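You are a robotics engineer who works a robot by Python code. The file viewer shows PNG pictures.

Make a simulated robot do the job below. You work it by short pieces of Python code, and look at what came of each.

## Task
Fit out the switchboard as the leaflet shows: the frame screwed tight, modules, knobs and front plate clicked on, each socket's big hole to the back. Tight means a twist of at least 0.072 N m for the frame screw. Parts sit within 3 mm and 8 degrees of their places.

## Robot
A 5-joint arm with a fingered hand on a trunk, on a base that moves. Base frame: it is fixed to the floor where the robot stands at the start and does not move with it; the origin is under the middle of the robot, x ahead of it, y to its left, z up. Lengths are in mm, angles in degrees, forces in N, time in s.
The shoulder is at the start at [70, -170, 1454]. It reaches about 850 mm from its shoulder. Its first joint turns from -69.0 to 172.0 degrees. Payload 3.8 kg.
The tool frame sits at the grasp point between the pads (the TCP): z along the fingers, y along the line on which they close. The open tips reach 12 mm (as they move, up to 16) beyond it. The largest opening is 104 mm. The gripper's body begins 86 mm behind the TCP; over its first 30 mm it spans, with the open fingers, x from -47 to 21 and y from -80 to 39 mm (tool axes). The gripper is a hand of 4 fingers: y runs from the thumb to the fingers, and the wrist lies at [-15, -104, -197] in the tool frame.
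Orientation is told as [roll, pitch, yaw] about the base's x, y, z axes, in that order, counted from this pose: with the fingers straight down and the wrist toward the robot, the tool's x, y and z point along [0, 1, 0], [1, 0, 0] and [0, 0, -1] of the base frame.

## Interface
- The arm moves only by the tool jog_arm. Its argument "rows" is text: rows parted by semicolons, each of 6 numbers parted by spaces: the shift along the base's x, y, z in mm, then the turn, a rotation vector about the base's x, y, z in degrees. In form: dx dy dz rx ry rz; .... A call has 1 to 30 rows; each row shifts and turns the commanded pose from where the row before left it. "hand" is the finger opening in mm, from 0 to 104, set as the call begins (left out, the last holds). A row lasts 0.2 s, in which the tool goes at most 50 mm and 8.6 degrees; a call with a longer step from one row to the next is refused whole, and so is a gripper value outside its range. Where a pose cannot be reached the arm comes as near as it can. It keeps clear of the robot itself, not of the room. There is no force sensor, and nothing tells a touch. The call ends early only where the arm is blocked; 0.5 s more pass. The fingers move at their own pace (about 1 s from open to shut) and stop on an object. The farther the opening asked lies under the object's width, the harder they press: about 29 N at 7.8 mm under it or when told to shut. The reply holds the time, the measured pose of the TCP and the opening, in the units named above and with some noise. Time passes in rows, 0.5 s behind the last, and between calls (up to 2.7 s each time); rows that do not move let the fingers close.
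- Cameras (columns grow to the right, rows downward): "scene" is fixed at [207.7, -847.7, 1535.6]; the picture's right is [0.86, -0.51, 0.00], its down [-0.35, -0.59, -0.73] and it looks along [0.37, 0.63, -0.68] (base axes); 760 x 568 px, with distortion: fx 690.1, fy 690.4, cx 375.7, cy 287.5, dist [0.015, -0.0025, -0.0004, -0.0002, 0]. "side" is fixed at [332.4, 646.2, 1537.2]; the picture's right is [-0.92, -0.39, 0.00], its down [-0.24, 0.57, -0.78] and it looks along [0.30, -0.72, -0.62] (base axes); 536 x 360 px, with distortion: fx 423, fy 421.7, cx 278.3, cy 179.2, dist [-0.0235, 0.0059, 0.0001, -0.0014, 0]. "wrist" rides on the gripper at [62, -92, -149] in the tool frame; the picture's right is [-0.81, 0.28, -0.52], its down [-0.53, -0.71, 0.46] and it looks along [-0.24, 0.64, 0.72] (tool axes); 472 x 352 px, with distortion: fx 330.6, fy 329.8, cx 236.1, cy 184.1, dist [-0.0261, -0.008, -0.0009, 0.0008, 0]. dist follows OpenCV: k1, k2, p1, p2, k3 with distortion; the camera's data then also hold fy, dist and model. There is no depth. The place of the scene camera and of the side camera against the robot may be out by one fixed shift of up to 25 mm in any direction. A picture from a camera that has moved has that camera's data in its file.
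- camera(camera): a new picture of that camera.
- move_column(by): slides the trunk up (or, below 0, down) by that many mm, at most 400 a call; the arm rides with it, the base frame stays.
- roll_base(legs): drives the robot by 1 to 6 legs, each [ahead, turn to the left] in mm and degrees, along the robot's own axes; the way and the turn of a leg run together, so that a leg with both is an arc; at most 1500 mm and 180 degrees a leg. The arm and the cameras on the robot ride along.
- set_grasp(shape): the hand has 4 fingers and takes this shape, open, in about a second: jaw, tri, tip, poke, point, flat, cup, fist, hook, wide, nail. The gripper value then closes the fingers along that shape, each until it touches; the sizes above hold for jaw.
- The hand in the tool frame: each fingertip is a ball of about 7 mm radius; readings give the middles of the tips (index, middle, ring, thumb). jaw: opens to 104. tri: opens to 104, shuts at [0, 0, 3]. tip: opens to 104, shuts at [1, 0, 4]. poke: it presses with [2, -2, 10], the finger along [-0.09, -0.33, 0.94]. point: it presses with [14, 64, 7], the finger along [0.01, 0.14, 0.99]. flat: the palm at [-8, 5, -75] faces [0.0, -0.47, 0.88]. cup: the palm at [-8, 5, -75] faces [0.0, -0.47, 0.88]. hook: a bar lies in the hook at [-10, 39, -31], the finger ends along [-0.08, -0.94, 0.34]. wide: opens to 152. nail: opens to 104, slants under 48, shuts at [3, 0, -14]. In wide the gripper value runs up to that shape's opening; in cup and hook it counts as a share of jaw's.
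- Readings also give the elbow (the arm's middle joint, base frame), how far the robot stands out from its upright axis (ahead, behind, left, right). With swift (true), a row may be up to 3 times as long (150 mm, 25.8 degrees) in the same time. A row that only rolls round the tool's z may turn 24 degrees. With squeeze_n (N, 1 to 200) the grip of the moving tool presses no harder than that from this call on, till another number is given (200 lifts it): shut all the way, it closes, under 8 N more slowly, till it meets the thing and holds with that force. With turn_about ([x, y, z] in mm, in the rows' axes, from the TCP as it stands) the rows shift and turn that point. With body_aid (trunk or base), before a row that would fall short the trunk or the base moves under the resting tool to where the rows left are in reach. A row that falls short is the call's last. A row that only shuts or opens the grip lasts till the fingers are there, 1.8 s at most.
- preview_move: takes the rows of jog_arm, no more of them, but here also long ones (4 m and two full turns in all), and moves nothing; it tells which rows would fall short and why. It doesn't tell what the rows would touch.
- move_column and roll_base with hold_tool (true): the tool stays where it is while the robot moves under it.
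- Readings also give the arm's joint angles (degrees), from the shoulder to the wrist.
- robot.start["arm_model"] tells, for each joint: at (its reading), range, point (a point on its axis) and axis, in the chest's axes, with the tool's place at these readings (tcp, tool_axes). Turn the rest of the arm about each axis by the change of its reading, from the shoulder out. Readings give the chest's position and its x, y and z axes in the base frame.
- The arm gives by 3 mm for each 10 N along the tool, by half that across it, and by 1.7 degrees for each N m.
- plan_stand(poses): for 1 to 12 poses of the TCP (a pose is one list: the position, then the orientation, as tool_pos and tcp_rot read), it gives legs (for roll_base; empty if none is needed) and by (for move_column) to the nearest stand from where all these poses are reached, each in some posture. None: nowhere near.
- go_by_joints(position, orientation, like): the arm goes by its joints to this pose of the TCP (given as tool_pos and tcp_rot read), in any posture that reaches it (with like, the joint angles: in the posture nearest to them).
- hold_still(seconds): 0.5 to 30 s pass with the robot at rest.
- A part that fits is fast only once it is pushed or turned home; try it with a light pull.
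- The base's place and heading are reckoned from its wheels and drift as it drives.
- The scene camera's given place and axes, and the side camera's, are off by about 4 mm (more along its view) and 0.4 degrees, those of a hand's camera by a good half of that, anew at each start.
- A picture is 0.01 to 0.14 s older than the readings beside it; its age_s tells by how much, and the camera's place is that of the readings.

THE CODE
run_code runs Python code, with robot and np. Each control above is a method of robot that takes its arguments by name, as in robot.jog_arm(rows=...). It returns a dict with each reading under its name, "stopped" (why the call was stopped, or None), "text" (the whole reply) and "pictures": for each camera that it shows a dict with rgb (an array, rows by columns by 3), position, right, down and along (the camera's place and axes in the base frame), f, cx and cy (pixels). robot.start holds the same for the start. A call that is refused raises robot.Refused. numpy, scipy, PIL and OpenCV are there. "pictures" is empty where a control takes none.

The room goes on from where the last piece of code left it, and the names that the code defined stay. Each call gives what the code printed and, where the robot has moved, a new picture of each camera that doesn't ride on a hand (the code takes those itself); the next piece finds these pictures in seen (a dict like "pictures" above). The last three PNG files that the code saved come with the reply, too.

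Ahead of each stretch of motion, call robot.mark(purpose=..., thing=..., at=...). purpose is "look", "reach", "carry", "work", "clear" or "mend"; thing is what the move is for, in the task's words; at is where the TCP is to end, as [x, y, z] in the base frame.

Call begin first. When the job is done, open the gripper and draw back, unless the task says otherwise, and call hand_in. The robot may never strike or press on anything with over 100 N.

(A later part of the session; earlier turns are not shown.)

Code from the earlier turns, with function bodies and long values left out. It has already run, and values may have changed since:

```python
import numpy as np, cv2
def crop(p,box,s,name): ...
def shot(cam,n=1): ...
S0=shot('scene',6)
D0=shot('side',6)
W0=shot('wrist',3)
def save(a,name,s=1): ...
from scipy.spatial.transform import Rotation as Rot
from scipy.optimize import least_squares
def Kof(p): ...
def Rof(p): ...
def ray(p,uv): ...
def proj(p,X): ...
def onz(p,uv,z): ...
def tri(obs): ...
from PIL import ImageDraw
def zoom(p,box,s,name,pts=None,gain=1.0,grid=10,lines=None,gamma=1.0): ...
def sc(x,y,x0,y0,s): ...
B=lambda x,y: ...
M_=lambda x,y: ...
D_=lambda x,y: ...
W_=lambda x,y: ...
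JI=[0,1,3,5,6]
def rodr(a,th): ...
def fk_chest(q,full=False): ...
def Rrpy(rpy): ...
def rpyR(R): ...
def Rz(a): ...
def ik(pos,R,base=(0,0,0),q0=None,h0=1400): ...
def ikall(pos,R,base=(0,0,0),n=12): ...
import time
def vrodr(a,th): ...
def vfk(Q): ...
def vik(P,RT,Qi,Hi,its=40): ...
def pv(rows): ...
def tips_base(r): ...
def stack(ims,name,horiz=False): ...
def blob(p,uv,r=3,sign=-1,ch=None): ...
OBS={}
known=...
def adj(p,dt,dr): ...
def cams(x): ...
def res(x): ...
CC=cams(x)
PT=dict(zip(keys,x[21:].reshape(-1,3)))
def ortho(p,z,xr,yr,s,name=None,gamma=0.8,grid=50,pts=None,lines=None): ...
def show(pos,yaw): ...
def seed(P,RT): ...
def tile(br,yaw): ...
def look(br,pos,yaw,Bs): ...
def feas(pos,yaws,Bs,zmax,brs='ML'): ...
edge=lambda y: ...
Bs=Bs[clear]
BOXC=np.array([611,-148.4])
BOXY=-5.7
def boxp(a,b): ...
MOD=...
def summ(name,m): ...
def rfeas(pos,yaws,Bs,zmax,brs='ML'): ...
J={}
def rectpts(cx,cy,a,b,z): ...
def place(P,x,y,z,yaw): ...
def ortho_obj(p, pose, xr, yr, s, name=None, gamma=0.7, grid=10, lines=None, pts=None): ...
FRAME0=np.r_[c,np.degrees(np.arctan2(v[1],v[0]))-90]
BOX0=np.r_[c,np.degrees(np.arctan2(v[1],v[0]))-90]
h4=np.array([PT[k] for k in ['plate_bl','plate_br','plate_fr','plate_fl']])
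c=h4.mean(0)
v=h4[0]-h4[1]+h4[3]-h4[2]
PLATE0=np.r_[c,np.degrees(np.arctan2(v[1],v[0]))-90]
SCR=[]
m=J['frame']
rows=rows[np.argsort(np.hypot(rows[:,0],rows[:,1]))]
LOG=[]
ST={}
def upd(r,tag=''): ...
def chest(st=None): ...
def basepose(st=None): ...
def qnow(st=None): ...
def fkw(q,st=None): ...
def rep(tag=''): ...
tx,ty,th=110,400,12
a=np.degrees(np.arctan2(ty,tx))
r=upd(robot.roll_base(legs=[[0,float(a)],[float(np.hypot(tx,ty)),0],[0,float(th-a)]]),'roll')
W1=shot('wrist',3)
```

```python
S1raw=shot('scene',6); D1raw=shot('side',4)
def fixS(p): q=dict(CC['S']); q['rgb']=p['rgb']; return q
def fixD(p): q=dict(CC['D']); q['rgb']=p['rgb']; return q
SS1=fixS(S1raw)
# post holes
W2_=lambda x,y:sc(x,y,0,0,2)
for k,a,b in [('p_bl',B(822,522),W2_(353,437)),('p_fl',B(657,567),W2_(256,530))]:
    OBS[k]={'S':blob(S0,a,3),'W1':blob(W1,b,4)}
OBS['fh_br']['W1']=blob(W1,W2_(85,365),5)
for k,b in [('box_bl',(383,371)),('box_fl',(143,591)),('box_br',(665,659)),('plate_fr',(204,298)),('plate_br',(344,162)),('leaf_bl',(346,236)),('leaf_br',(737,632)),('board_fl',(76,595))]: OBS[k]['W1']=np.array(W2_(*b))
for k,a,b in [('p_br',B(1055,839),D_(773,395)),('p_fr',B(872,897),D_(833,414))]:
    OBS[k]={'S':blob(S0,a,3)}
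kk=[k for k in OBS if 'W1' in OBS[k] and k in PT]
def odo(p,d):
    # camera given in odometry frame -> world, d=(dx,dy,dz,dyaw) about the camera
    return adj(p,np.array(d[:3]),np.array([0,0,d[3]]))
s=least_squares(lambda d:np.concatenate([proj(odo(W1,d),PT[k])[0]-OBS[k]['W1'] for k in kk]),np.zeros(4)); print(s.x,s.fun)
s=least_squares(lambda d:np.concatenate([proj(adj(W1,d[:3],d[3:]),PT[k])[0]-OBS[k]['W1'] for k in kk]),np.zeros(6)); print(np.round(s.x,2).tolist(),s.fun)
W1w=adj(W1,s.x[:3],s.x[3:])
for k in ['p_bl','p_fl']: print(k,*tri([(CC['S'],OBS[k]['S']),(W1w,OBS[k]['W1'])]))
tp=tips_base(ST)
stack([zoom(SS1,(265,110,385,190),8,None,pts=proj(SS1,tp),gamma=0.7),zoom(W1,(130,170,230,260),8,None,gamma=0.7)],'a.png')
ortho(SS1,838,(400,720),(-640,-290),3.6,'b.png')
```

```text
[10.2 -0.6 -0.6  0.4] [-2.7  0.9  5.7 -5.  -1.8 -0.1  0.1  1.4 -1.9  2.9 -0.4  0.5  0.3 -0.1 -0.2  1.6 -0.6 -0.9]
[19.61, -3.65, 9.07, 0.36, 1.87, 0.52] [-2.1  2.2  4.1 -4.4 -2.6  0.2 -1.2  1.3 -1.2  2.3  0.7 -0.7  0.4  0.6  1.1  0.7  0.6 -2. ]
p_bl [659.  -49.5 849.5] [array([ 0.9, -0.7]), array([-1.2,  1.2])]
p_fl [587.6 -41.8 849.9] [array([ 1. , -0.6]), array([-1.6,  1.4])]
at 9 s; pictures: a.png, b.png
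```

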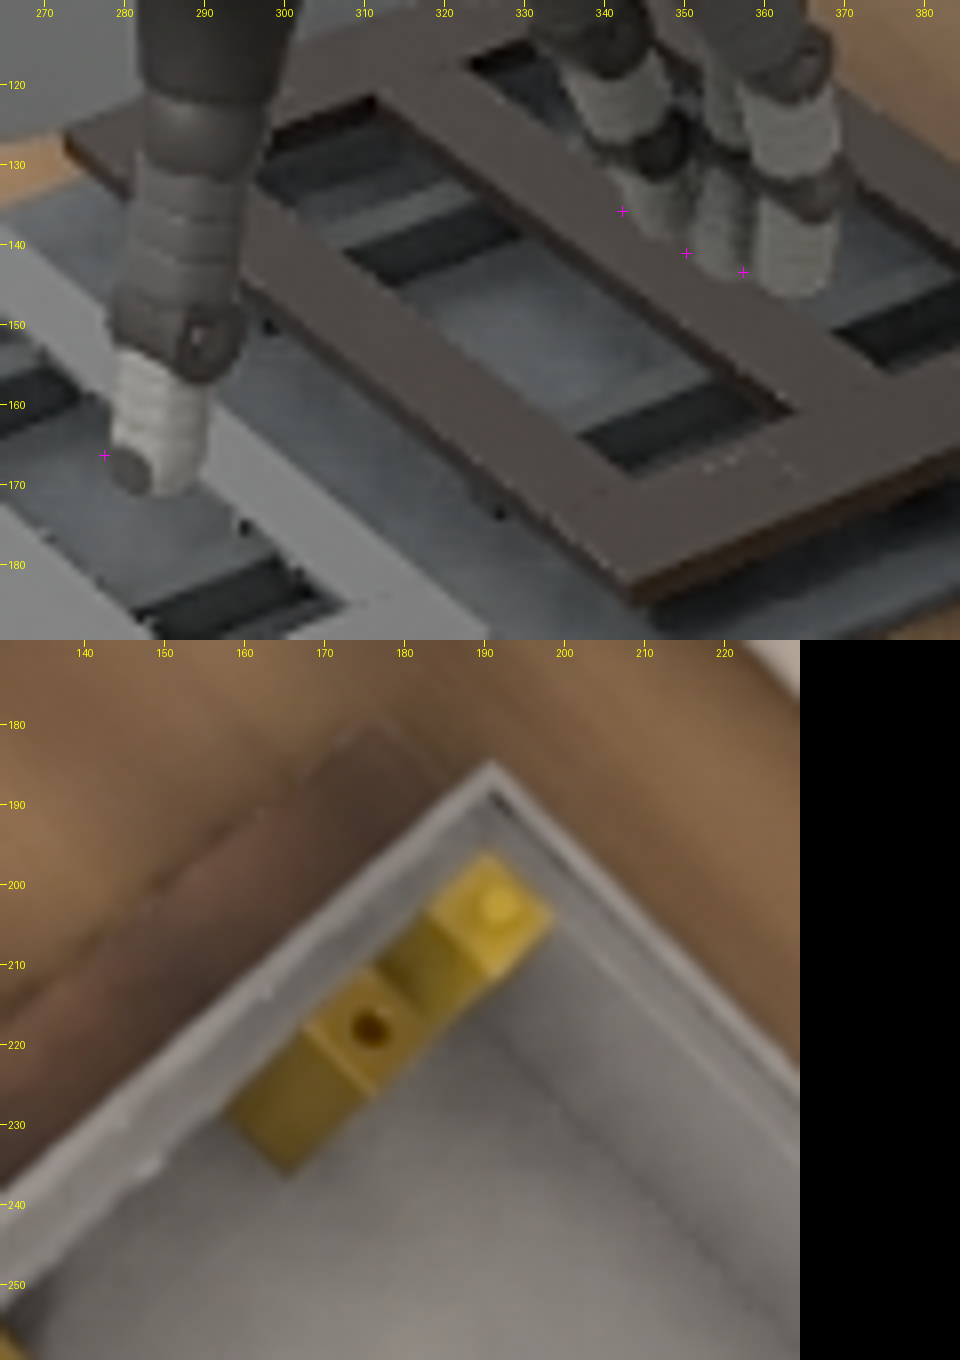

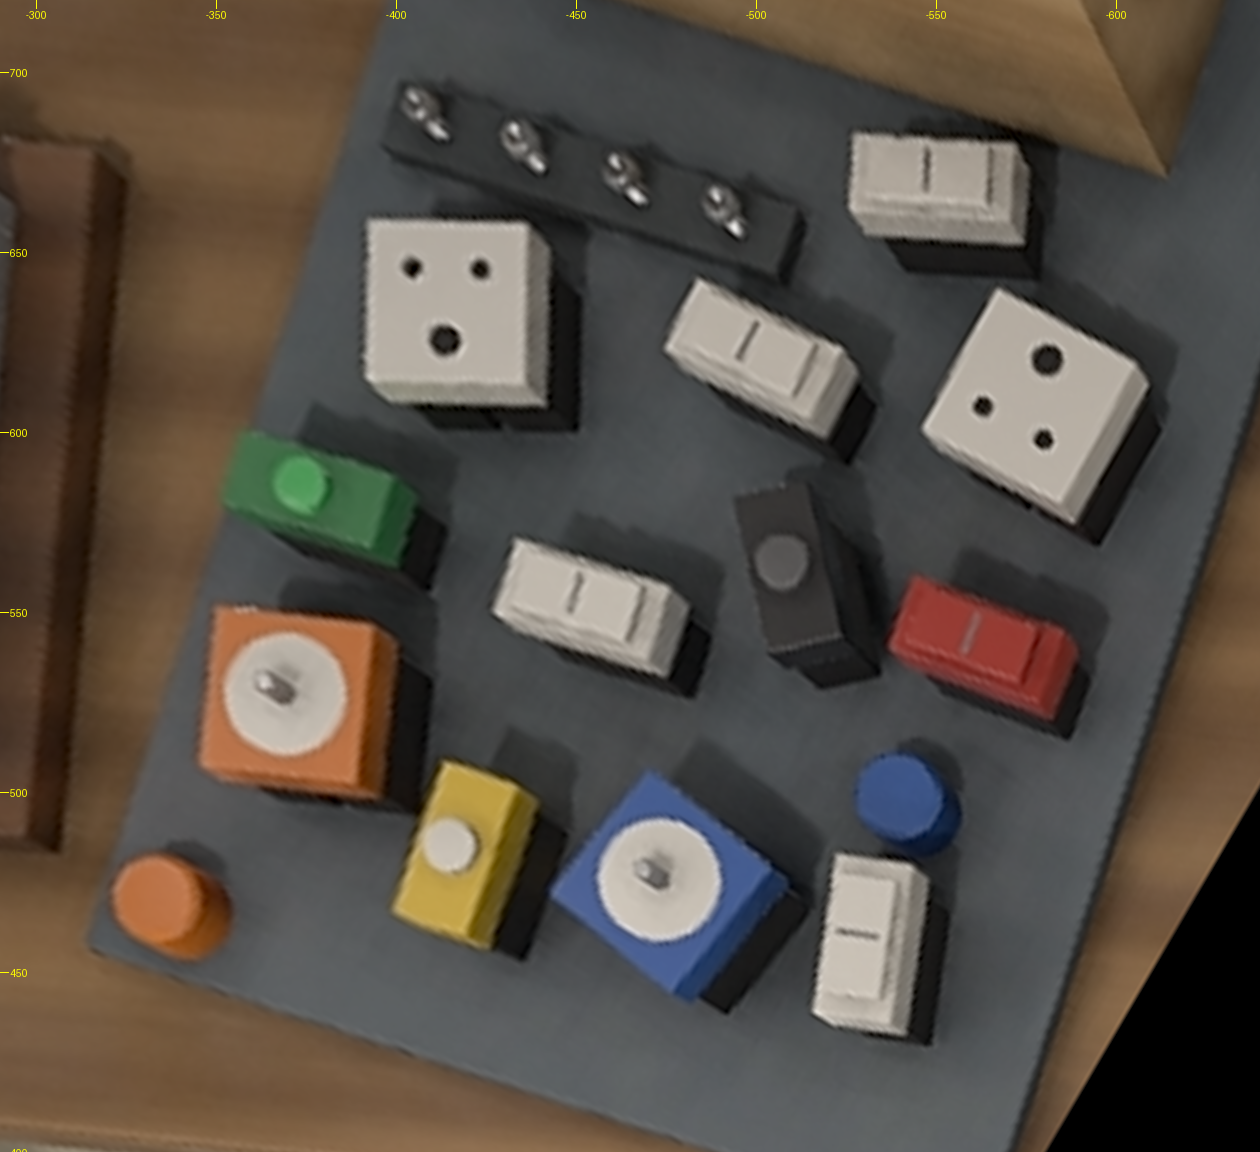

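```python
def seg(a,b,step=4,margin=2):
    a=np.array(a,float); b=np.array(b,float); L=np.linalg.norm(b-a); d=(b-a)/L
    n=max(2,int((L-2*margin)/step)+1); t=np.linspace(margin,L-margin,n)
    return np.c_[a+t[:,None]*d,np.tile(d,(n,1))]
def circ(c,r,n=16,a0=0,a1=360):
    t=np.radians(np.linspace(a0,a1,n,endpoint=False)+ (a1-a0)/n/2)
    return np.c_[c[0]+r*np.cos(t),c[1]+r*np.sin(t),np.full(n,c[2]),-np.sin(t),np.cos(t),np.zeros(n)]
def rect(cx,cy,a,b,z,step=4,sides='bRfL',margin=2):
    # counter-clockwise seen from above; sides b(+x) L(+y) f(-x) R(-y)
    x0,x1,y0,y1=cx-a/2,cx+a/2,cy-b/2,cy+b/2
    S={'b':((x1,y0,z),(x1,y1,z)),'L':((x1,y1,z),(x0,y1,z)),'f':((x0,y1,z),(x0,y0,z)),'R':((x0,y0,z),(x1,y0,z))}
    return np.vstack([seg(*S[s],step,margin) for s in sides])
def xf(E,pose):
    R=Rz(pose[3])
    if len(pose)>4: R=R@Rot.from_rotvec(np.radians([pose[4],pose[5],0])).as_matrix()
    return np.c_[E[:,:3]@R.T+np.array(pose[:3]),E[:,3:6]@R.T]
def prep(p):
    if 'lin' not in p or p.get('lin_id')!=id(p['rgb']):
        p['lin']=(255*(np.clip(np.asarray(p['rgb'],np.float32),0,255)/255)**1.3).astype(np.float32); p['lin_id']=id(p['rgb'])
    return p['lin']
def findedges(p,E,R=3.,pol=None,mask=None,minc=3.0):
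    # pol: +1 = brighter on the left of the edge direction (inside of a ccw outline), -1 darker, 0 any
    img=prep(p); uv=proj(p,E[:,:3]); t=proj(p,E[:,:3]+0.5*E[:,3:6])-uv; t/=np.linalg.norm(t,axis=1,keepdims=True)+1e-9
    n=np.c_[t[:,1],-t[:,0]]   # left of the direction, seen from above
    s=np.arange(-R-1,R+1.01,0.25)
    prof=0
    for k in (-1,0,1):
        g=(uv[:,None]+s[None,:,None]*n[:,None]+k*t[:,None]).astype(np.float32)
        prof=prof+cv2.remap(img,g[...,0],g[...,1],cv2.INTER_CUBIC,borderMode=cv2.BORDER_REPLICATE)/3
    gr=(prof[:,4:]-prof[:,:-4]); ss=s[2:-2]
    mag=np.linalg.norm(gr,axis=2)/1.732
    if pol is not None:
        pol=np.broadcast_to(pol,(len(E),)); sg=gr.sum(2)*pol[:,None]
        mag=np.where((pol[:,None]!=0)&(sg<0),0,mag)
    loc=np.zeros_like(mag,bool); loc[:,1:-1]=(mag[:,1:-1]>=mag[:,2:])&(mag[:,1:-1]>=mag[:,:-2])
    score=np.where(loc,np.sqrt(mag)*np.exp(-0.5*(ss/(0.7*R))**2),0); i=np.clip(score.argmax(1),1,len(ss)-2); ar=np.arange(len(E))
    a,b,c=mag[ar,i-1],mag[ar,i],mag[ar,i+1]; off=ss[i]+0.25*np.clip(0.5*(a-c)/(a-2*b+c-1e-9),-1,1)
    H,W=img.shape[:2]
    ok=(b>minc)&(score.max(1)>0)&(uv[:,0]>3)&(uv[:,0]<W-4)&(uv[:,1]>3)&(uv[:,1]<H-4)&(((E[:,:3]-p['position'])@np.array(p['along']))>20)
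    if mask is not None: ok&=~mask[np.clip(uv[:,1].round().astype(int),0,H-1),np.clip(uv[:,0].round().astype(int),0,W-1)]
    return uv+off[:,None]*n,n,ok,b
def edgefit(fun,x0,prior=None,Rs=(5,3,2,1.5),extra=None,sig=0.3,verbose=True):
    # fun(x)-> list of (picture, edges, polarity, mask)
    x=np.array(x0,float); x0=x.copy()
    for R in Rs:
        M=[findedges(p,E,R,pol,m) for p,E,pol,m in fun(x)]
        def rs(x,raw=False):
            o=[((proj(p,E[ok,:3])-q[ok])*n[ok]).sum(1)/sig for (p,E,_,_),(q,n,ok,b) in zip(fun(x),M)]
            if raw: return o
            if prior is not None: o.append((x-x0)/np.array(prior,float))
            if extra is not None: o.append(extra(x))
            return np.concatenate(o)
        s=least_squares(rs,x,loss='cauchy',f_scale=max(1.5,R/1.5),x_scale=1.0,diff_step=None); x=s.x
    if verbose:
        print('fit',[(len(o),int((np.abs(o*sig)<0.6).sum()),round(float(np.median(np.abs(o*sig))),2) if len(o) else None) for o in rs(x,True)])
    global LASTM,LASTJ; LASTM=M; LASTJ=s.jac
    return x
def dots(p,box,s,Es,name=None,gamma=0.7,found=None,grid=20):
    im=zoom(p,box,s,None,gamma=gamma,grid=grid); d=ImageDraw.Draw(im); x0,y0=int(box[0]),int(box[1])
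    cols=[(255,0,255),(0,255,255),(255,255,0),(255,60,60)]
    for j,E in enumerate(Es):
        for u,v in proj(p,E[:,:3]):
            X,Y=(u-x0+.5)*s,(v-y0+.5)*s; d.rectangle([X-.7,Y-.7,X+.7,Y+.7],fill=cols[j%4])
    if name: im.save(name)
    return im
def polymask(p,*polys,grow=3):
    m=np.zeros(np.asarray(p['rgb']).shape[:2],np.uint8)
    for q in polys: cv2.fillPoly(m,[np.array(q,np.int32)],1)
    return cv2.dilate(m,np.ones((2*grow+1,2*grow+1),np.uint8))>0
HAND104=[(238,170),(255,150),(268,135),(305,110),(320,98),(355,98),(412,120),(472,132),(472,352),(178,352),(200,312),(247,268),(253,232),(275,203),(258,188)]
MW=polymask(W1,HAND104)
def frame_edges(a=152,b=232,wa=40,wb=179,pitch=36,outer='bRfL'):
    E=[rect(0,0,a,b,0,6,outer)] if outer else []; pol=[np.zeros(len(E[0]))] if outer else []
    for s in (1,-1):
        e=rect(s*pitch,0,wa,wb,0,3); 
        k=(np.abs(e[:,3])>0.5)|(np.abs((e[:,1]+11.25)%22.5-11.25)>4.5); e=e[k]
        E.append(e); pol.append(-np.ones(len(e)))
    return np.vstack(E),np.concatenate(pol)
def holes_edges(z=0,r=2.6,n=10): return np.vstack([circ((a,b,z),r,n) for a in (36,-36) for b in (104,-104)])
def fun(x):
    C={'S':adj(CC['S'],x[0:3],x[3:6]),'D':adj(CC['D'],x[6:9],x[9:12]),'W':adj(W1,x[12:15],x[15:18])}
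    fp=x[18:22]; bp=x[22:26]; pp=x[26:30]; d=x[30:]
    Ef,pf=frame_edges(); Ef=Ef.copy()
    o=np.abs(np.abs(Ef[:,0])-76)<.01; Ef[o,0]*=d[0]/152; o=np.abs(np.abs(Ef[:,1])-116)<.01; Ef[o,1]*=d[1]/232
    out=[]
    for c in 'SDW':
        m=MW if c=='W' else None
        out.append((C[c],xf(Ef,fp),pf,m))
        out.append((C[c],xf(holes_edges(0,d[2]),fp),-1,m))
        Eb=rect(0,0,160,240,0,5,{'S':'bL','D':'bR','W':'bR'}[c])*[d[3]/160,d[4]/240,1,1,1,1]
        out.append((C[c],xf(Eb,bp),1,m))
        Eb=rect(0,0,160,240,0,5,{'S':'fR','D':'fL','W':'fL'}[c])*[d[3]/160,d[4]/240,1,1,1,1]
        if c!='D': out.append((C[c],xf(Eb,bp),1,m))
        if c!='D': out.append((C[c],xf(holes_edges(d[5],d[6]),bp),-1,m))
        Ep=rect(0,0,164,244,0,6,{'S':'bL','D':'bR','W':'bR'}[c])*[d[7]/164,d[8]/244,1,1,1,1]
        out.append((C[c],xf(Ep,pp),0,m))
        if c=='S': out.append((C[c],xf(rect(0,0,164,244,0,6,'fR')*[d[7]/164,d[8]/244,1,1,1,1],pp),1,m))
    return out
x0=np.r_[np.zeros(12),10,-.6,-.6,0,0,.4,FRAME0,BOX0,PLATE0,152,232,2.6,160,240,-3.5,2.4,164,244]
pr=np.r_[[.05]*3,[.005]*3,[1]*3,[.1]*3,[10]*3,[.5]*3,[5]*12,[2]*9]
x=edgefit(fun,x0,pr,Rs=(3,2,1.5,1.5))
print(np.round(x[:18].reshape(-1,3),2).tolist()); print(np.round(x[18:30].reshape(-1,4),2).tolist(),np.round(x[30:],2).tolist())
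F=fun(x); XB=x.copy()
dots(F[-1][0],(0,40,350,352),4,[f[1] for f in F if f[3] is not None],'a.png')
dots(F[0][0],(180,90,480,350),4.5,[f[1] for f in F[:7]],'b.png')
```

```text
fit [(324, 320, 0.12), (40, 40, 0.09), (80, 80, 0.05), (80, 78, 0.06), (40, 40, 0.06), (68, 68, 0.05), (68, 68, 0.06), (324, 323, 0.12), (40, 40, 0.08), (80, 80, 0.06), (67, 65, 0.06), (56, 53, 0.09), (10, 8, 0.17), (19, 19, 0.03), (47, 47, 0.05), (20, 20, 0.12), (40, 39, 0.08)]
[[-0.0, -0.0, 0.0], [0.0, 0.34, 0.0], [2.74, -0.06, -1.85], [0.04, 0.51, 0.04], [5.84, -0.27, -1.67], [0.17, 0.4, 0.48]]
[[554.05, 175.04, 822.92, 6.24], [607.43, -147.02, 849.08, -5.95], [742.76, 195.37, 826.87, 6.15]] [152.15, 232.56, 2.65, 159.78, 240.05, -3.53, 2.54, 165.62, 245.6]
at 9 s; pictures: a.png, b.png
```

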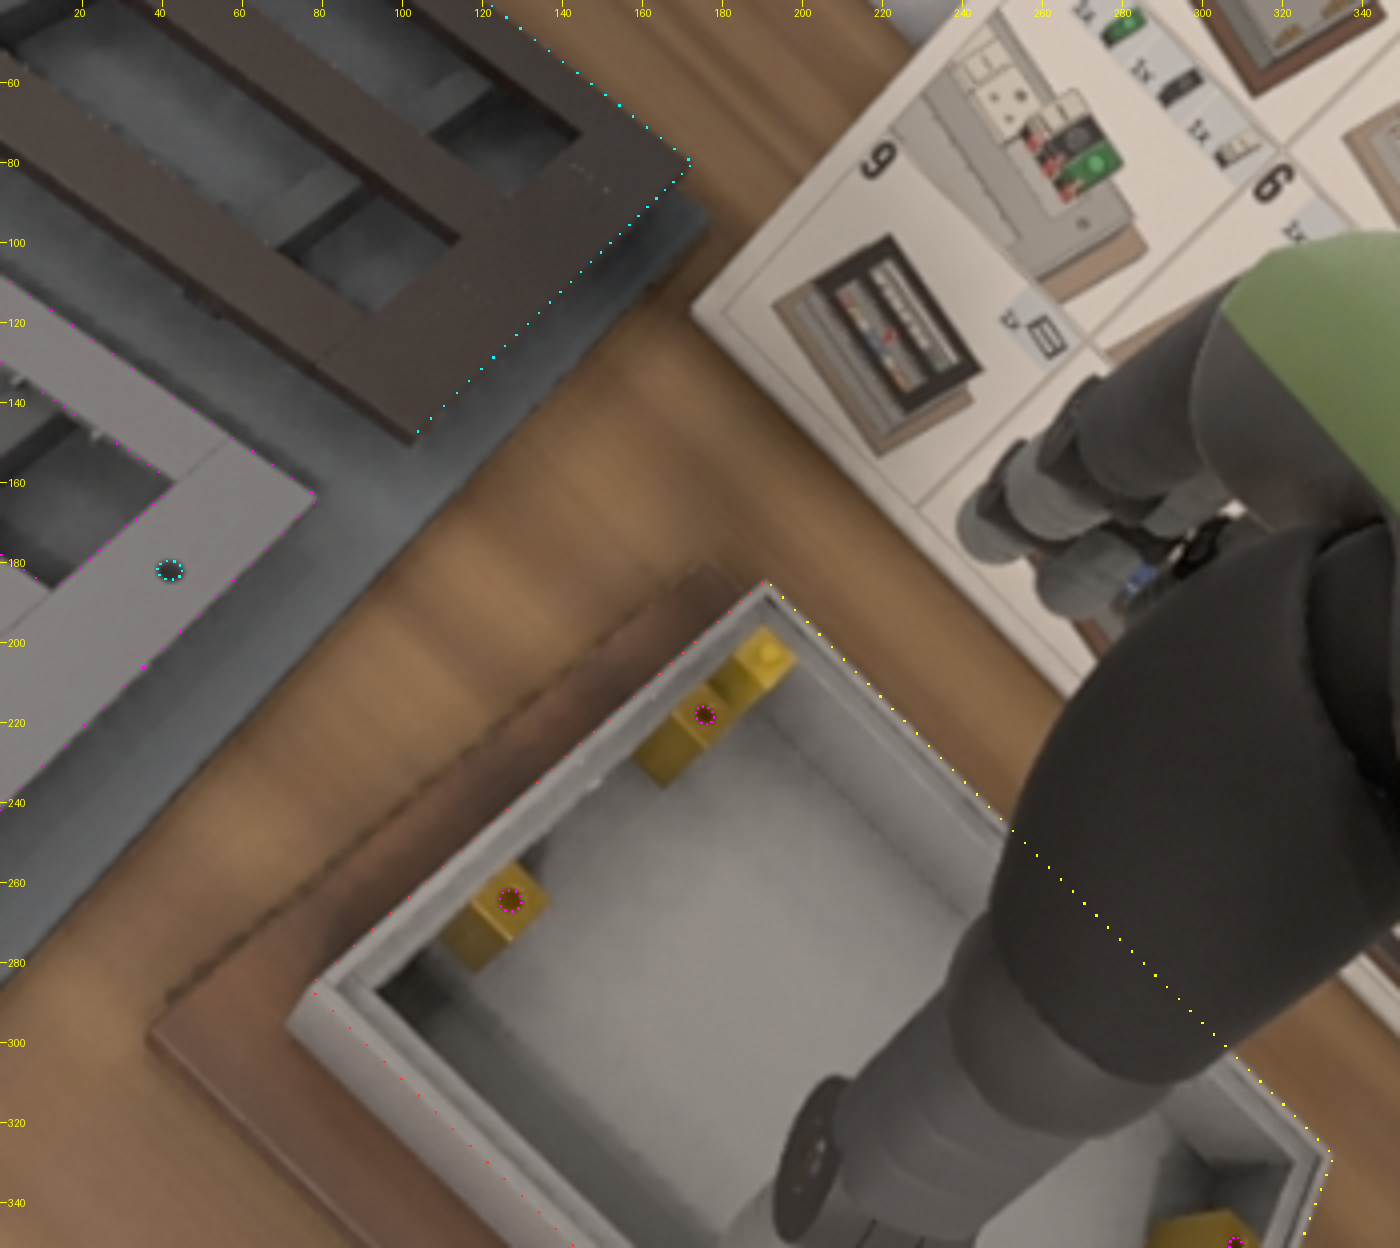

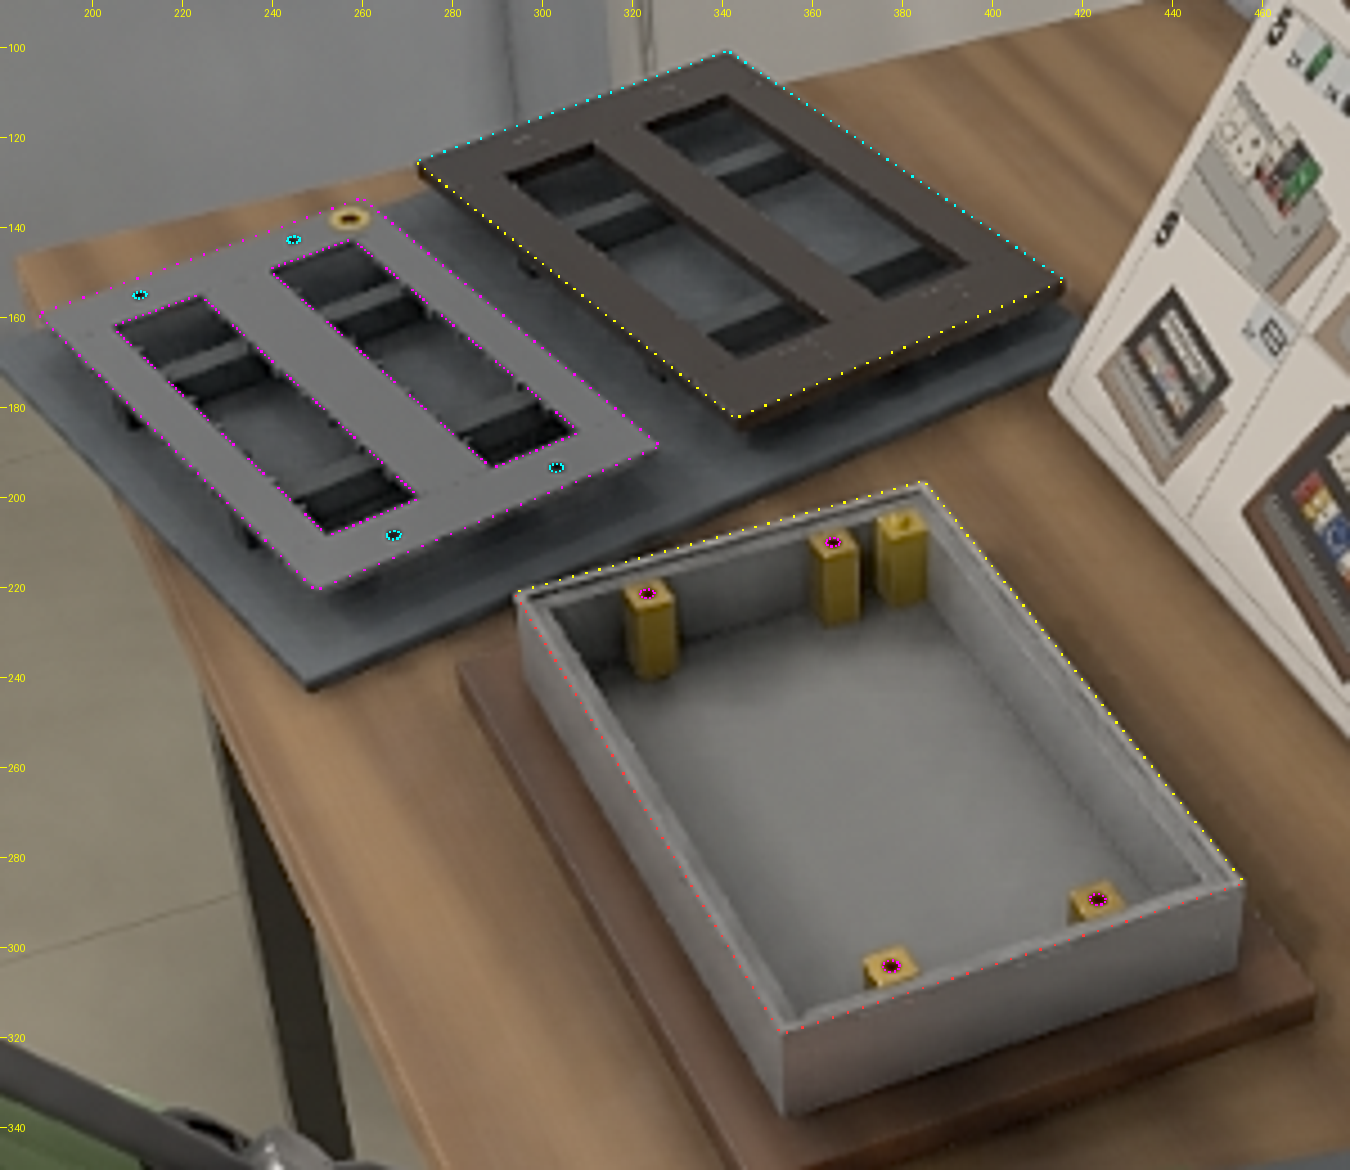

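```python
def edgefit(fun,x0,prior=None,Rs=(5,3,2,1.5),extra=None,sig=0.3,verbose=True,mean=None,its=4):
    x=np.array(x0,float); mean=x.copy() if mean is None else np.array(mean,float)
    global LASTM,LASTCOV
    for R in Rs:
        M=[findedges(p,E,R,pol,m) for p,E,pol,m in fun(x)]
        def raw(x): return [((proj(p,E[ok,:3])-q[ok])*n[ok]).sum(1) if ok.any() else np.zeros(0) for (p,E,_,_),(q,n,ok,b) in zip(fun(x),M)]
        def rest(x):
            o=[np.zeros(0)]
            if prior is not None: o.append((x-mean)/np.array(prior,float))
            if extra is not None: o.append(extra(x))
            return np.concatenate(o)
        r0=np.concatenate(raw(x)); e0=rest(x); Jr=np.zeros((len(r0),len(x))); Je=np.zeros((len(e0),len(x)))
        for j in range(len(x)):
            y=x.copy(); y[j]+=0.01; Jr[:,j]=(np.concatenate(raw(y))-r0)/0.01; Je[:,j]=(rest(y)-e0)/0.01
        dx=np.zeros(len(x))
        for it in range(12):
            r=r0+Jr@dx; c=max(0.35,R*0.6*0.7**it); w=1/(1+(r/c)**2)**(2 if it>5 else 1)/sig**2
            Hs=(Jr*w[:,None]).T@Jr+Je.T@Je+1e-6*np.eye(len(x))
            dx=-np.linalg.solve(Hs,(Jr*w[:,None]).T@r0+Je.T@e0)
        x=x+dx
    LASTM=M; LASTCOV=np.linalg.inv(Hs)
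    if verbose: print('fit',[(len(o),int((np.abs(o)<0.5).sum())) for o in raw(x)] if len(M)<12 else (len(r0),int((np.abs(np.concatenate(raw(x)))<0.5).sum())))
    return x
def he(p,d):
    R=Rof(p); return adj(p,R.T@np.array(d[:3]),R.T@np.array(d[3:6]))
def far_near(p,pose):
    c=Rz(pose[3]).T@(np.array(p['position'])-pose[:3]); far=('f' if c[0]>0 else 'b')+('R' if c[1]>0 else 'L'); near=('b' if c[0]>0 else 'f')+('L' if c[1]>0 else 'R')
    return far,near
WID={k:(2 if k in('S1','S2','orange','blue') else 1) for k in MOD}
def mod_edges(p,pose,w,L=44.6,gap=0.4,T=10,step=3,sides=None):
    far,near=far_near(p,pose); W=22.5*w-gap
    E=np.vstack([rect(0,0,L,W,0,step,far),rect(0,0,L,W,0,step,near),rect(0,0,L,W,-T,step,near)])
    return xf(E,pose)
mk=list(MOD)
SS0=dict(S0); DD0=dict(D0); SS1r=dict(S0); SS1r['rgb']=S1raw['rgb']
MW0=polymask(W0,HAND104)
def gcams(x):
    return {'S':adj(SS0,x[0:3]+x[3:6],x[6:9]),'S1':adj(SS1r,x[0:3]+x[3:6],x[6:9]),'D':adj(DD0,x[0:3]+x[9:12],x[12:15]),
      'W0':adj(he(W0,x[15:21]),x[21:24],x[24:27]),'W':adj(he(W1,x[15:21]),x[27:30],x[30:33])}
prep(SS0);prep(SS1r);prep(DD0);prep(W0);prep(W1)
Ef0,pf0=frame_edges(152.2,232.4)
def fun(x):
    C=gcams(x); fp=x[33:37]; bp=x[37:41]; pp=x[41:45]; d=x[45:52]; out=[]
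    for c in 'SDW':
        m=MW if c=='W' else None
        out.append((C[c],xf(Ef0,fp),pf0,m)); out.append((C[c],xf(holes_edges(0,2.6),fp),-1,m))
        out.append((C[c],xf(rect(0,0,160,240,0,5,{'S':'bLfR','D':'bR','W':'bLfR'}[c]),bp),1,m))
        if c!='D': out.append((C[c],xf(holes_edges(d[0],2.5),bp),-1,m))
        out.append((C[c],xf(rect(0,0,164,244,0,6,{'S':'bLfR','D':'bR','W':'bR'}[c])*[d[1]/164,d[2]/244,1,1,1,1],pp),0,m))
    for c in ('S1','W0'):
        E=np.vstack([ME[c][k]*[d[4]/44.6,(22.5*WID[k]-d[5])/(22.5*WID[k]-.4),d[6]/10,1,1,1]@np.kron(np.eye(2),Rz(x[52+3*i+2]).T)+[x[52+3*i],x[53+3*i],d[3],0,0,0] for i,k in enumerate(mk)])
        out.append((C[c],E,0,MW0 if c=='W0' else None))
    return out
ME={}
for c,p in (('S1',CC['S']),('W0',CC['W'])):
    ME[c]={}
    for k in mk:
        far,near=far_near(p,np.r_[MOD[k][:2],838,MOD[k][2]]); W=22.5*WID[k]-.4
        ME[c][k]=np.vstack([rect(0,0,44.6,W,0,3,far),rect(0,0,44.6,W,0,3,near),rect(0,0,44.6,W,-10,3,near)])
x0=np.r_[6.15,5.49,-15.43,-.94,1.13,-.32,.1,-.02,.34,1.38,-.73,-.66,.01,-.34,0,np.zeros(6),-.14,2.06,1.43,0,0,0,10,-.6,-.6,0,0,.4,FRAME0,BOX0,PLATE0,-3.5,165.6,245.6,838,44.6,.4,10,np.array([MOD[k] for k in mk]).ravel()]
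mean=x0.copy(); mean[:33]=0
pr=np.r_[[15]*3,[4]*3,[.4]*3,[4]*3,[.4]*3,[2]*3,[.25]*3,[.7,.7,.4],[.1]*3,[15,15,.4],[.1,.1,1],[20]*12,[2,2,2,10,1,1,2],[10]*36]
def extra(x):
    C=gcams(x); r=[]
    for k,(Xi,o) in known.items():
        for c,uv in o.items(): r.append((proj(C[c],Xi)[0]-uv)/1.0)
    r.append((proj(he(W0,x[15:21]),known['idx'][0])[0]-[249.3,170.2])/1.5)
    for k in ['leaf_br','redtop','yeltop','leaf_tl','leaf_tr']:
        X,e=tri([(C['S'],OBS[k]['S']),(C['D'],OBS[k]['D'])]); r.append((proj(C['S'],X)[0]-OBS[k]['S'])/0.7)
    return np.concatenate(r)
t=time.time(); x=edgefit(fun,x0,pr,Rs=(3,2.5,2,1.5,1.2),extra=extra,mean=mean); print(time.time()-t)
r2=lambda a:np.round(np.asarray(a,float),2).tolist()
print(r2(x[:33].reshape(-1,3))); print(r2(x[33:45].reshape(-1,4)),r2(x[45:52])); print(dict(zip(mk,r2(x[52:].reshape(-1,3)))))
print('sd',r2(np.sqrt(np.diag(LASTCOV))[:52]))
XG=x.copy(); F=fun(x)
dots(F[-2][0],(330,340,620,535),5,[F[-2][1]],'a.png'); dots(F[-1][0],(20,35,260,235),6,[F[-1][1]],'b.png')
```

```text
fit (3011, 2917)
5.948408126831055
[[9.09, 3.72, -12.68], [-2.04, 1.49, 0.48], [0.11, 0.29, 0.32], [2.69, -1.22, -1.38], [0.11, 0.1, 0.05], [-0.27, -0.71, -1.13], [-0.06, -0.2, -0.01], [0.05, 0.21, -0.01], [0.02, -0.03, 0.01], [8.04, -1.58, 0.07], [-0.0, 0.04, 0.35]]
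[[556.53, 173.65, 826.72, 6.23], [610.0, -148.13, 852.53, -5.98], [745.38, 194.07, 830.64, 6.16]] [-3.55, 165.77, 245.73, 835.92, 44.97, 0.67, 10.28]
{'S1': [636.52, -413.27, 178.61], 'S2': [610.28, -575.78, -28.41], 'green': [584.71, -373.87, 73.17], 'W1': [553.73, -450.77, 72.59], 'W2': [623.56, -498.77, 63.99], 'W3': [671.03, -548.77, 86.37], 'W4': [459.11, -529.05, -8.52], 'black': [562.76, -508.32, 13.68], 'red': [542.55, -560.92, 69.75], 'yellow': [484.36, -415.06, -19.07], 'orange': [527.23, -368.09, -6.82], 'blue': [475.45, -472.44, -39.35]}
sd [3.04, 2.88, 3.02, 3.27, 2.8, 2.86, 0.03, 0.04, 0.13, 3.31, 2.8, 2.86, 0.05, 0.07, 0.14, 0.82, 0.68, 0.99, 0.1, 0.1, 0.12, 0.62, 0.63, 0.38, 0.08, 0.08, 0.09, 1.37, 0.96, 0.37, 0.08, 0.08, 0.1, 1.81, 0.82, 1.05, 0.14, 1.11, 0.85, 1.01, 0.14, 1.86, 1.13, 1.06, 0.14, 0.13, 0.18, 0.32, 1.18, 0.09, 0.06, 0.06]
at 9 s; pictures: a.png, b.png
```

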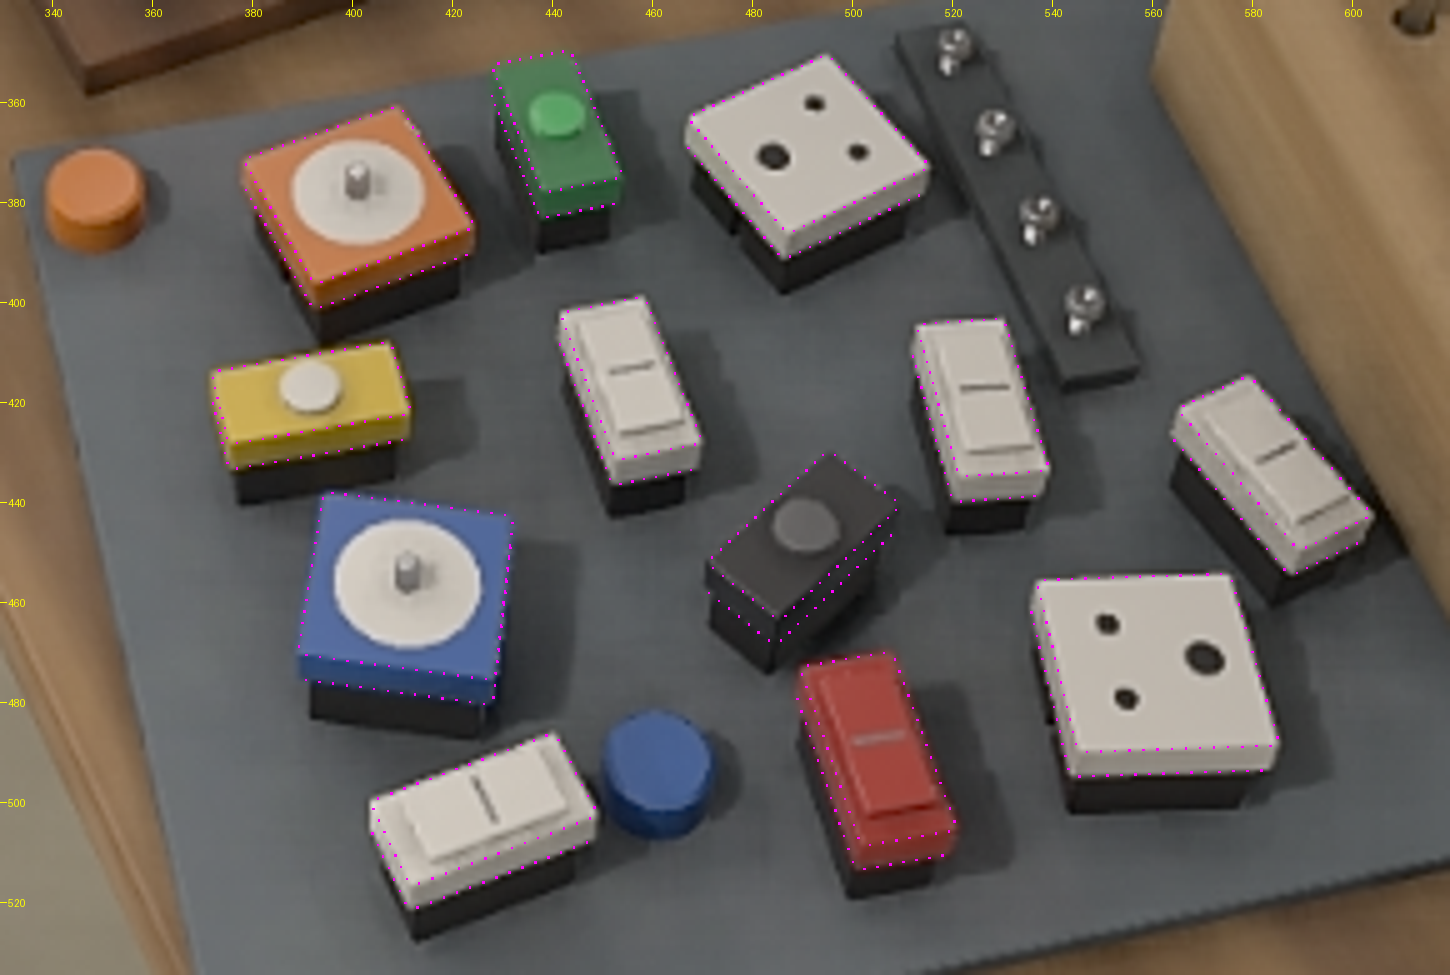

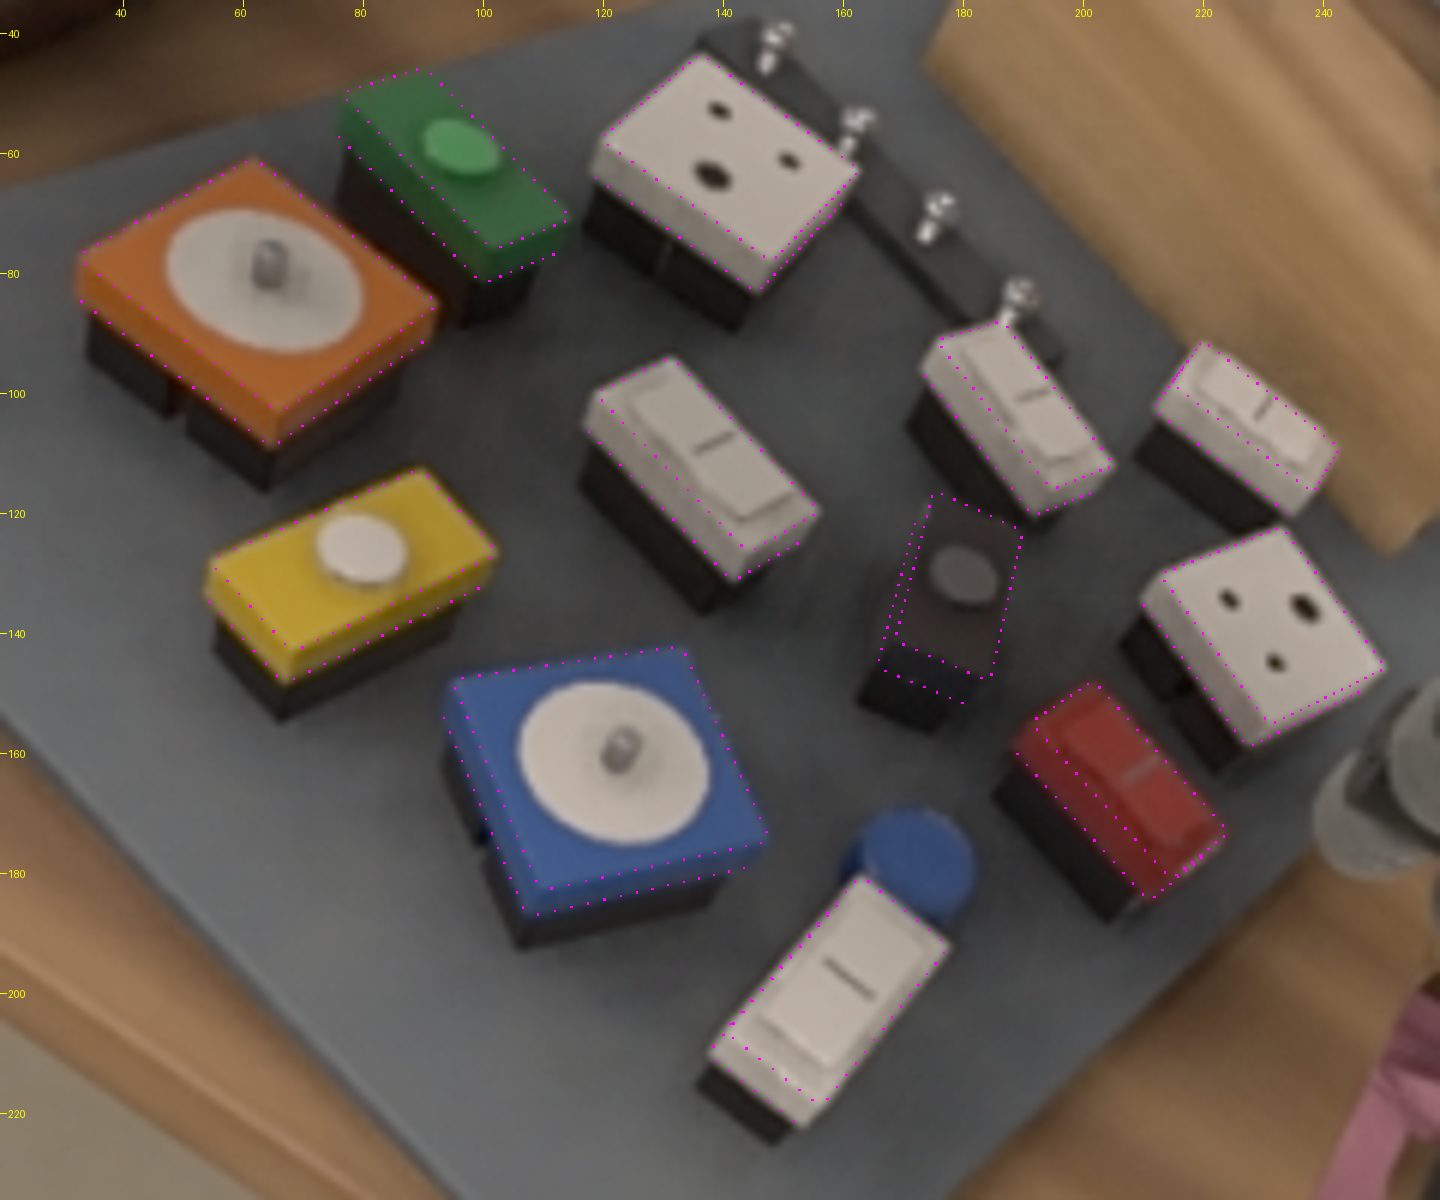

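```python
GC=gcams(XG); HE=XG[15:21].copy(); FRAME0=XG[33:37].copy(); BOX=XG[37:41].copy(); PLATE0=XG[41:45].copy(); ZMOD=XG[48]
MOD={k:np.array(v) for k,v in zip(mk,XG[52:].reshape(-1,3))}
CS=GC['S']; CD=GC['D']
def scene(n=3): q=dict(CS); q.pop('lin',None); q['rgb']=shot('scene',n)['rgb']; return q
def side(n=3): q=dict(CD); q.pop('lin',None); q['rgb']=shot('side',n)['rgb']; return q
# odometry -> world : Xw = Rz(a) Xo + t
ODO={'a':0.,'t':np.zeros(3)}
def setodo(c_odo,d,dyaw): ODO['a']=dyaw; ODO['t']=np.array(c_odo)+d-Rz(dyaw)@np.array(c_odo)
def o2w(X): return Rz(ODO['a'])@np.array(X,float)+ODO['t']
def w2o(X): return Rz(-ODO['a'])@(np.array(X,float)-ODO['t'])
setodo(W1['position'],np.array([XG[27],XG[28],0]),XG[32])
def wrist(n=3):
    p=shot('wrist',n); q=he(p,HE); q['odo_pos']=np.array(q['position']); q['raw']={k:v for k,v in p.items() if k not in('rgb','r')}
    q=adj(q,o2w(q['position'])-q['position'],np.array([0,0,ODO['a']])); q['st']=dict(ST); return q
def tcpw(st=None):
    st=st or ST; return o2w(st['tool_pos']),Rz(ODO['a'])@Rrpy(st['tcp_rot'])
def solve(pos_w,R_w,q0=None):
    cp,cR=chest(); b=basepose()
    x,e=ik(w2o(pos_w),Rz(-ODO['a'])@R_w,b,qnow() if q0 is None else q0,cp[2])
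    return x,e
def rows_from_q(Qs):
    b=basepose(); Rb=Rz(b[2]); out=[]; P=[]; 
    pr,Rr=fk_chest(Qs[0])
    for q in Qs[1:]:
        p,R=fk_chest(q); out.append(np.r_[Rb@(p-pr),Rb@np.degrees(Rot.from_matrix(R@Rr.T).as_rotvec())]); pr,Rr=p,R
    return np.array(out)
def txt(rows): return ';'.join(' '.join('%.3f'%v for v in r) for r in rows)
def jpath(qa,qb,vmax=36,wmax=6.0,via=None):
    K=np.array([qa]+(via or [])+[qb],float)
    def at(s):
        if len(K)==2: return K[0]+(K[1]-K[0])*s[:,None]
        from scipy.interpolate import CubicSpline
        d=np.r_[0,np.cumsum(np.linalg.norm(np.diff(K,axis=0),axis=1))]; return CubicSpline(d/d[-1],K,bc_type='natural')(s)
    for n in range(1,31):
        u=np.linspace(0,1,n+1); s=u if n<4 else 0.55*u+0.45*(3*u*u-2*u**3)
        Q=at(s); r=rows_from_q(Q)
        if np.linalg.norm(r[:,:3],axis=1).max()<=vmax and np.linalg.norm(r[:,3:],axis=1).max()<=wmax and np.abs(np.diff(Q,axis=0)).max()<9: break
    return Q,r
def describe(Q,dh=0):
    P=np.array([o2w(fkw(q)[0]) for q in Q])+[0,0,dh]; tilt=[np.degrees(np.arccos(-fk_chest(q)[1][2,2])) for q in Q]
    print('path n',len(Q)-1,'from',P[0],'to',P[-1],'zmin %.0f zmax %.0f tiltmax %.1f'%(P[:,2].min(),P[:,2].max(),max(tilt)))
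    return P
def jog(rows,hand=None,tag='jog',check=True,**kw):
    s=txt(rows)
    if check:
        r=robot.preview_move(rows=s)
        if 'fall short' in r['text'] and 'none' not in r['text'].split('\n')[0].lower(): print('PREVIEW',r['text'][:400])
    if hand is not None: kw['hand']=float(hand)
    r=upd(robot.jog_arm(rows=s,**kw),tag); return r
def col(by,tag='col'):
    return upd(robot.move_column(by=float(by)),tag)
fp=FRAME0
x,e=solve(fp[:3],Rrpy([0,0,fp[3]])); print(x,e)
Q,rows=jpath(qnow(),x[:5]); describe(Q)
print(robot.preview_move(rows=txt(rows))['text'])
r=upd(robot.set_grasp(shape='tri')); print(r['fingertips'],r['finger_gap'])
```

```text
[ -54.4  115.6  133.   -46.   119.2 1190.8] 0.004346364027881437
code19:41: RuntimeWarning: invalid value encountered in arccos
  P=np.array([o2w(fkw(q)[0]) for q in Q])+[0,0,dh]; tilt=[np.degrees(np.arccos(-fk_chest(q)[1][2,2])) for q in Q]
path n 10 from [ 569.6  -75.2 1006.2] to [ 556.4  173.7 1090.3] zmin 1006 zmax 1090 tiltmax 0.4
every row is in reach
fingertips at the last pose, as now bent (base frame): [[606.0, 187.0, 1087.0], [609.0, 170.0, 1086.0], [611.0, 153.0, 1090.0], [491.0, 169.0, 1088.0]]
[[8.4, 57.8, 3.4], [-9.3, 59.2, 3.5], [-24.8, -6.4, -48.7], [-0.5, -59.5, 2.3]] 102.2
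at 10 s; pictures: scene, side
```

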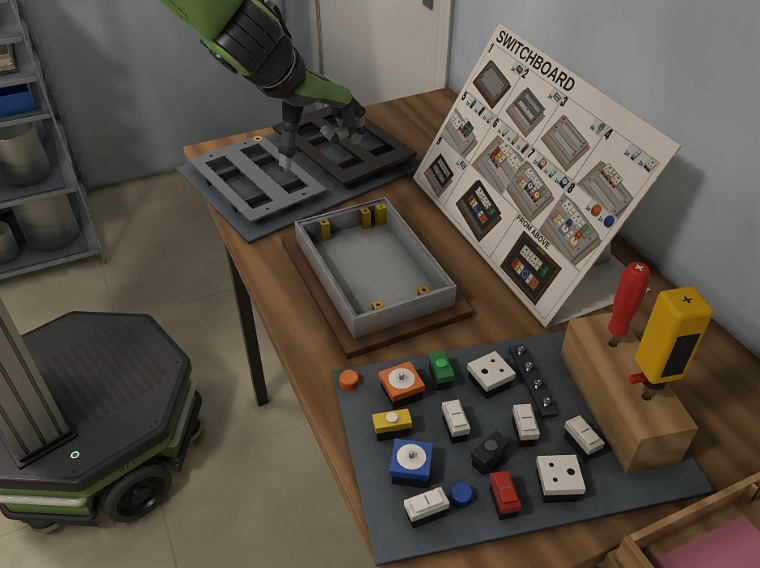

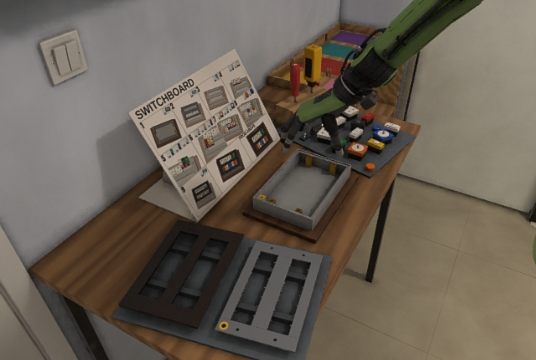

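```python
def describe(Q,dh=0):
    P=np.array([o2w(fkw(q)[0]) for q in Q])+[0,0,dh]; tilt=[np.degrees(np.arccos(np.clip(-fk_chest(q)[1][2,2],-1,1))) for q in Q]
    print('path n',len(Q)-1,'from',P[0],'to',P[-1],'zmin %.0f zmax %.0f tiltmax %.1f'%(P[:,2].min(),P[:,2].max(),max(tilt)))
    return P
robot.mark(purpose='reach',thing='frame',at=w2o(fp[:3]).tolist())
r=jog(rows,hand=52); rep('jog'); print(r['fingertips'], x)
r=col(865-ST['tool_pos'][2]); rep('col')
W2=wrist(); 
print(tcpw()[0])
dots(W2,(0,0,472,352),2.6,[xf(Ef0,FRAME0),xf(holes_edges(),FRAME0),np.array([o2w(t) for t in tips_base(ST)])],'w.png')
```

```text
jog t 12.2 tcp [548.2, 175.7, 1090.2] [0.0, -0.1, 5.8] gap 51.2 q [-54.5 115.8 133.1 -46.3 119.7] h 1454.6 base [114.7 413.8  10.5] model err [-1.1  0.5 -0.4] [-0.02, -0.11, 0.12] 
[[9.5, 33.1, 4.2], [-9.1, 33.1, 3.9], [-24.1, -6.7, -55.3], [0.8, -33.8, 2.5]] [ -54.4  115.6  133.   -46.   119.2 1190.8]
col t 15.2 tcp [549.6, 176.0, 864.3] [0.0, 0.3, 5.8] gap 51.2 q [-54.7 115.9 133.  -46.1 119.8] h 1229.6 base [114.9 413.6  10.5] model err [ 1.   1.1 -0.3] [-0.06, 0.04, 0.07] 
[556.4 175.  864.3]
at 15 s; pictures: scene, side, w.png
```

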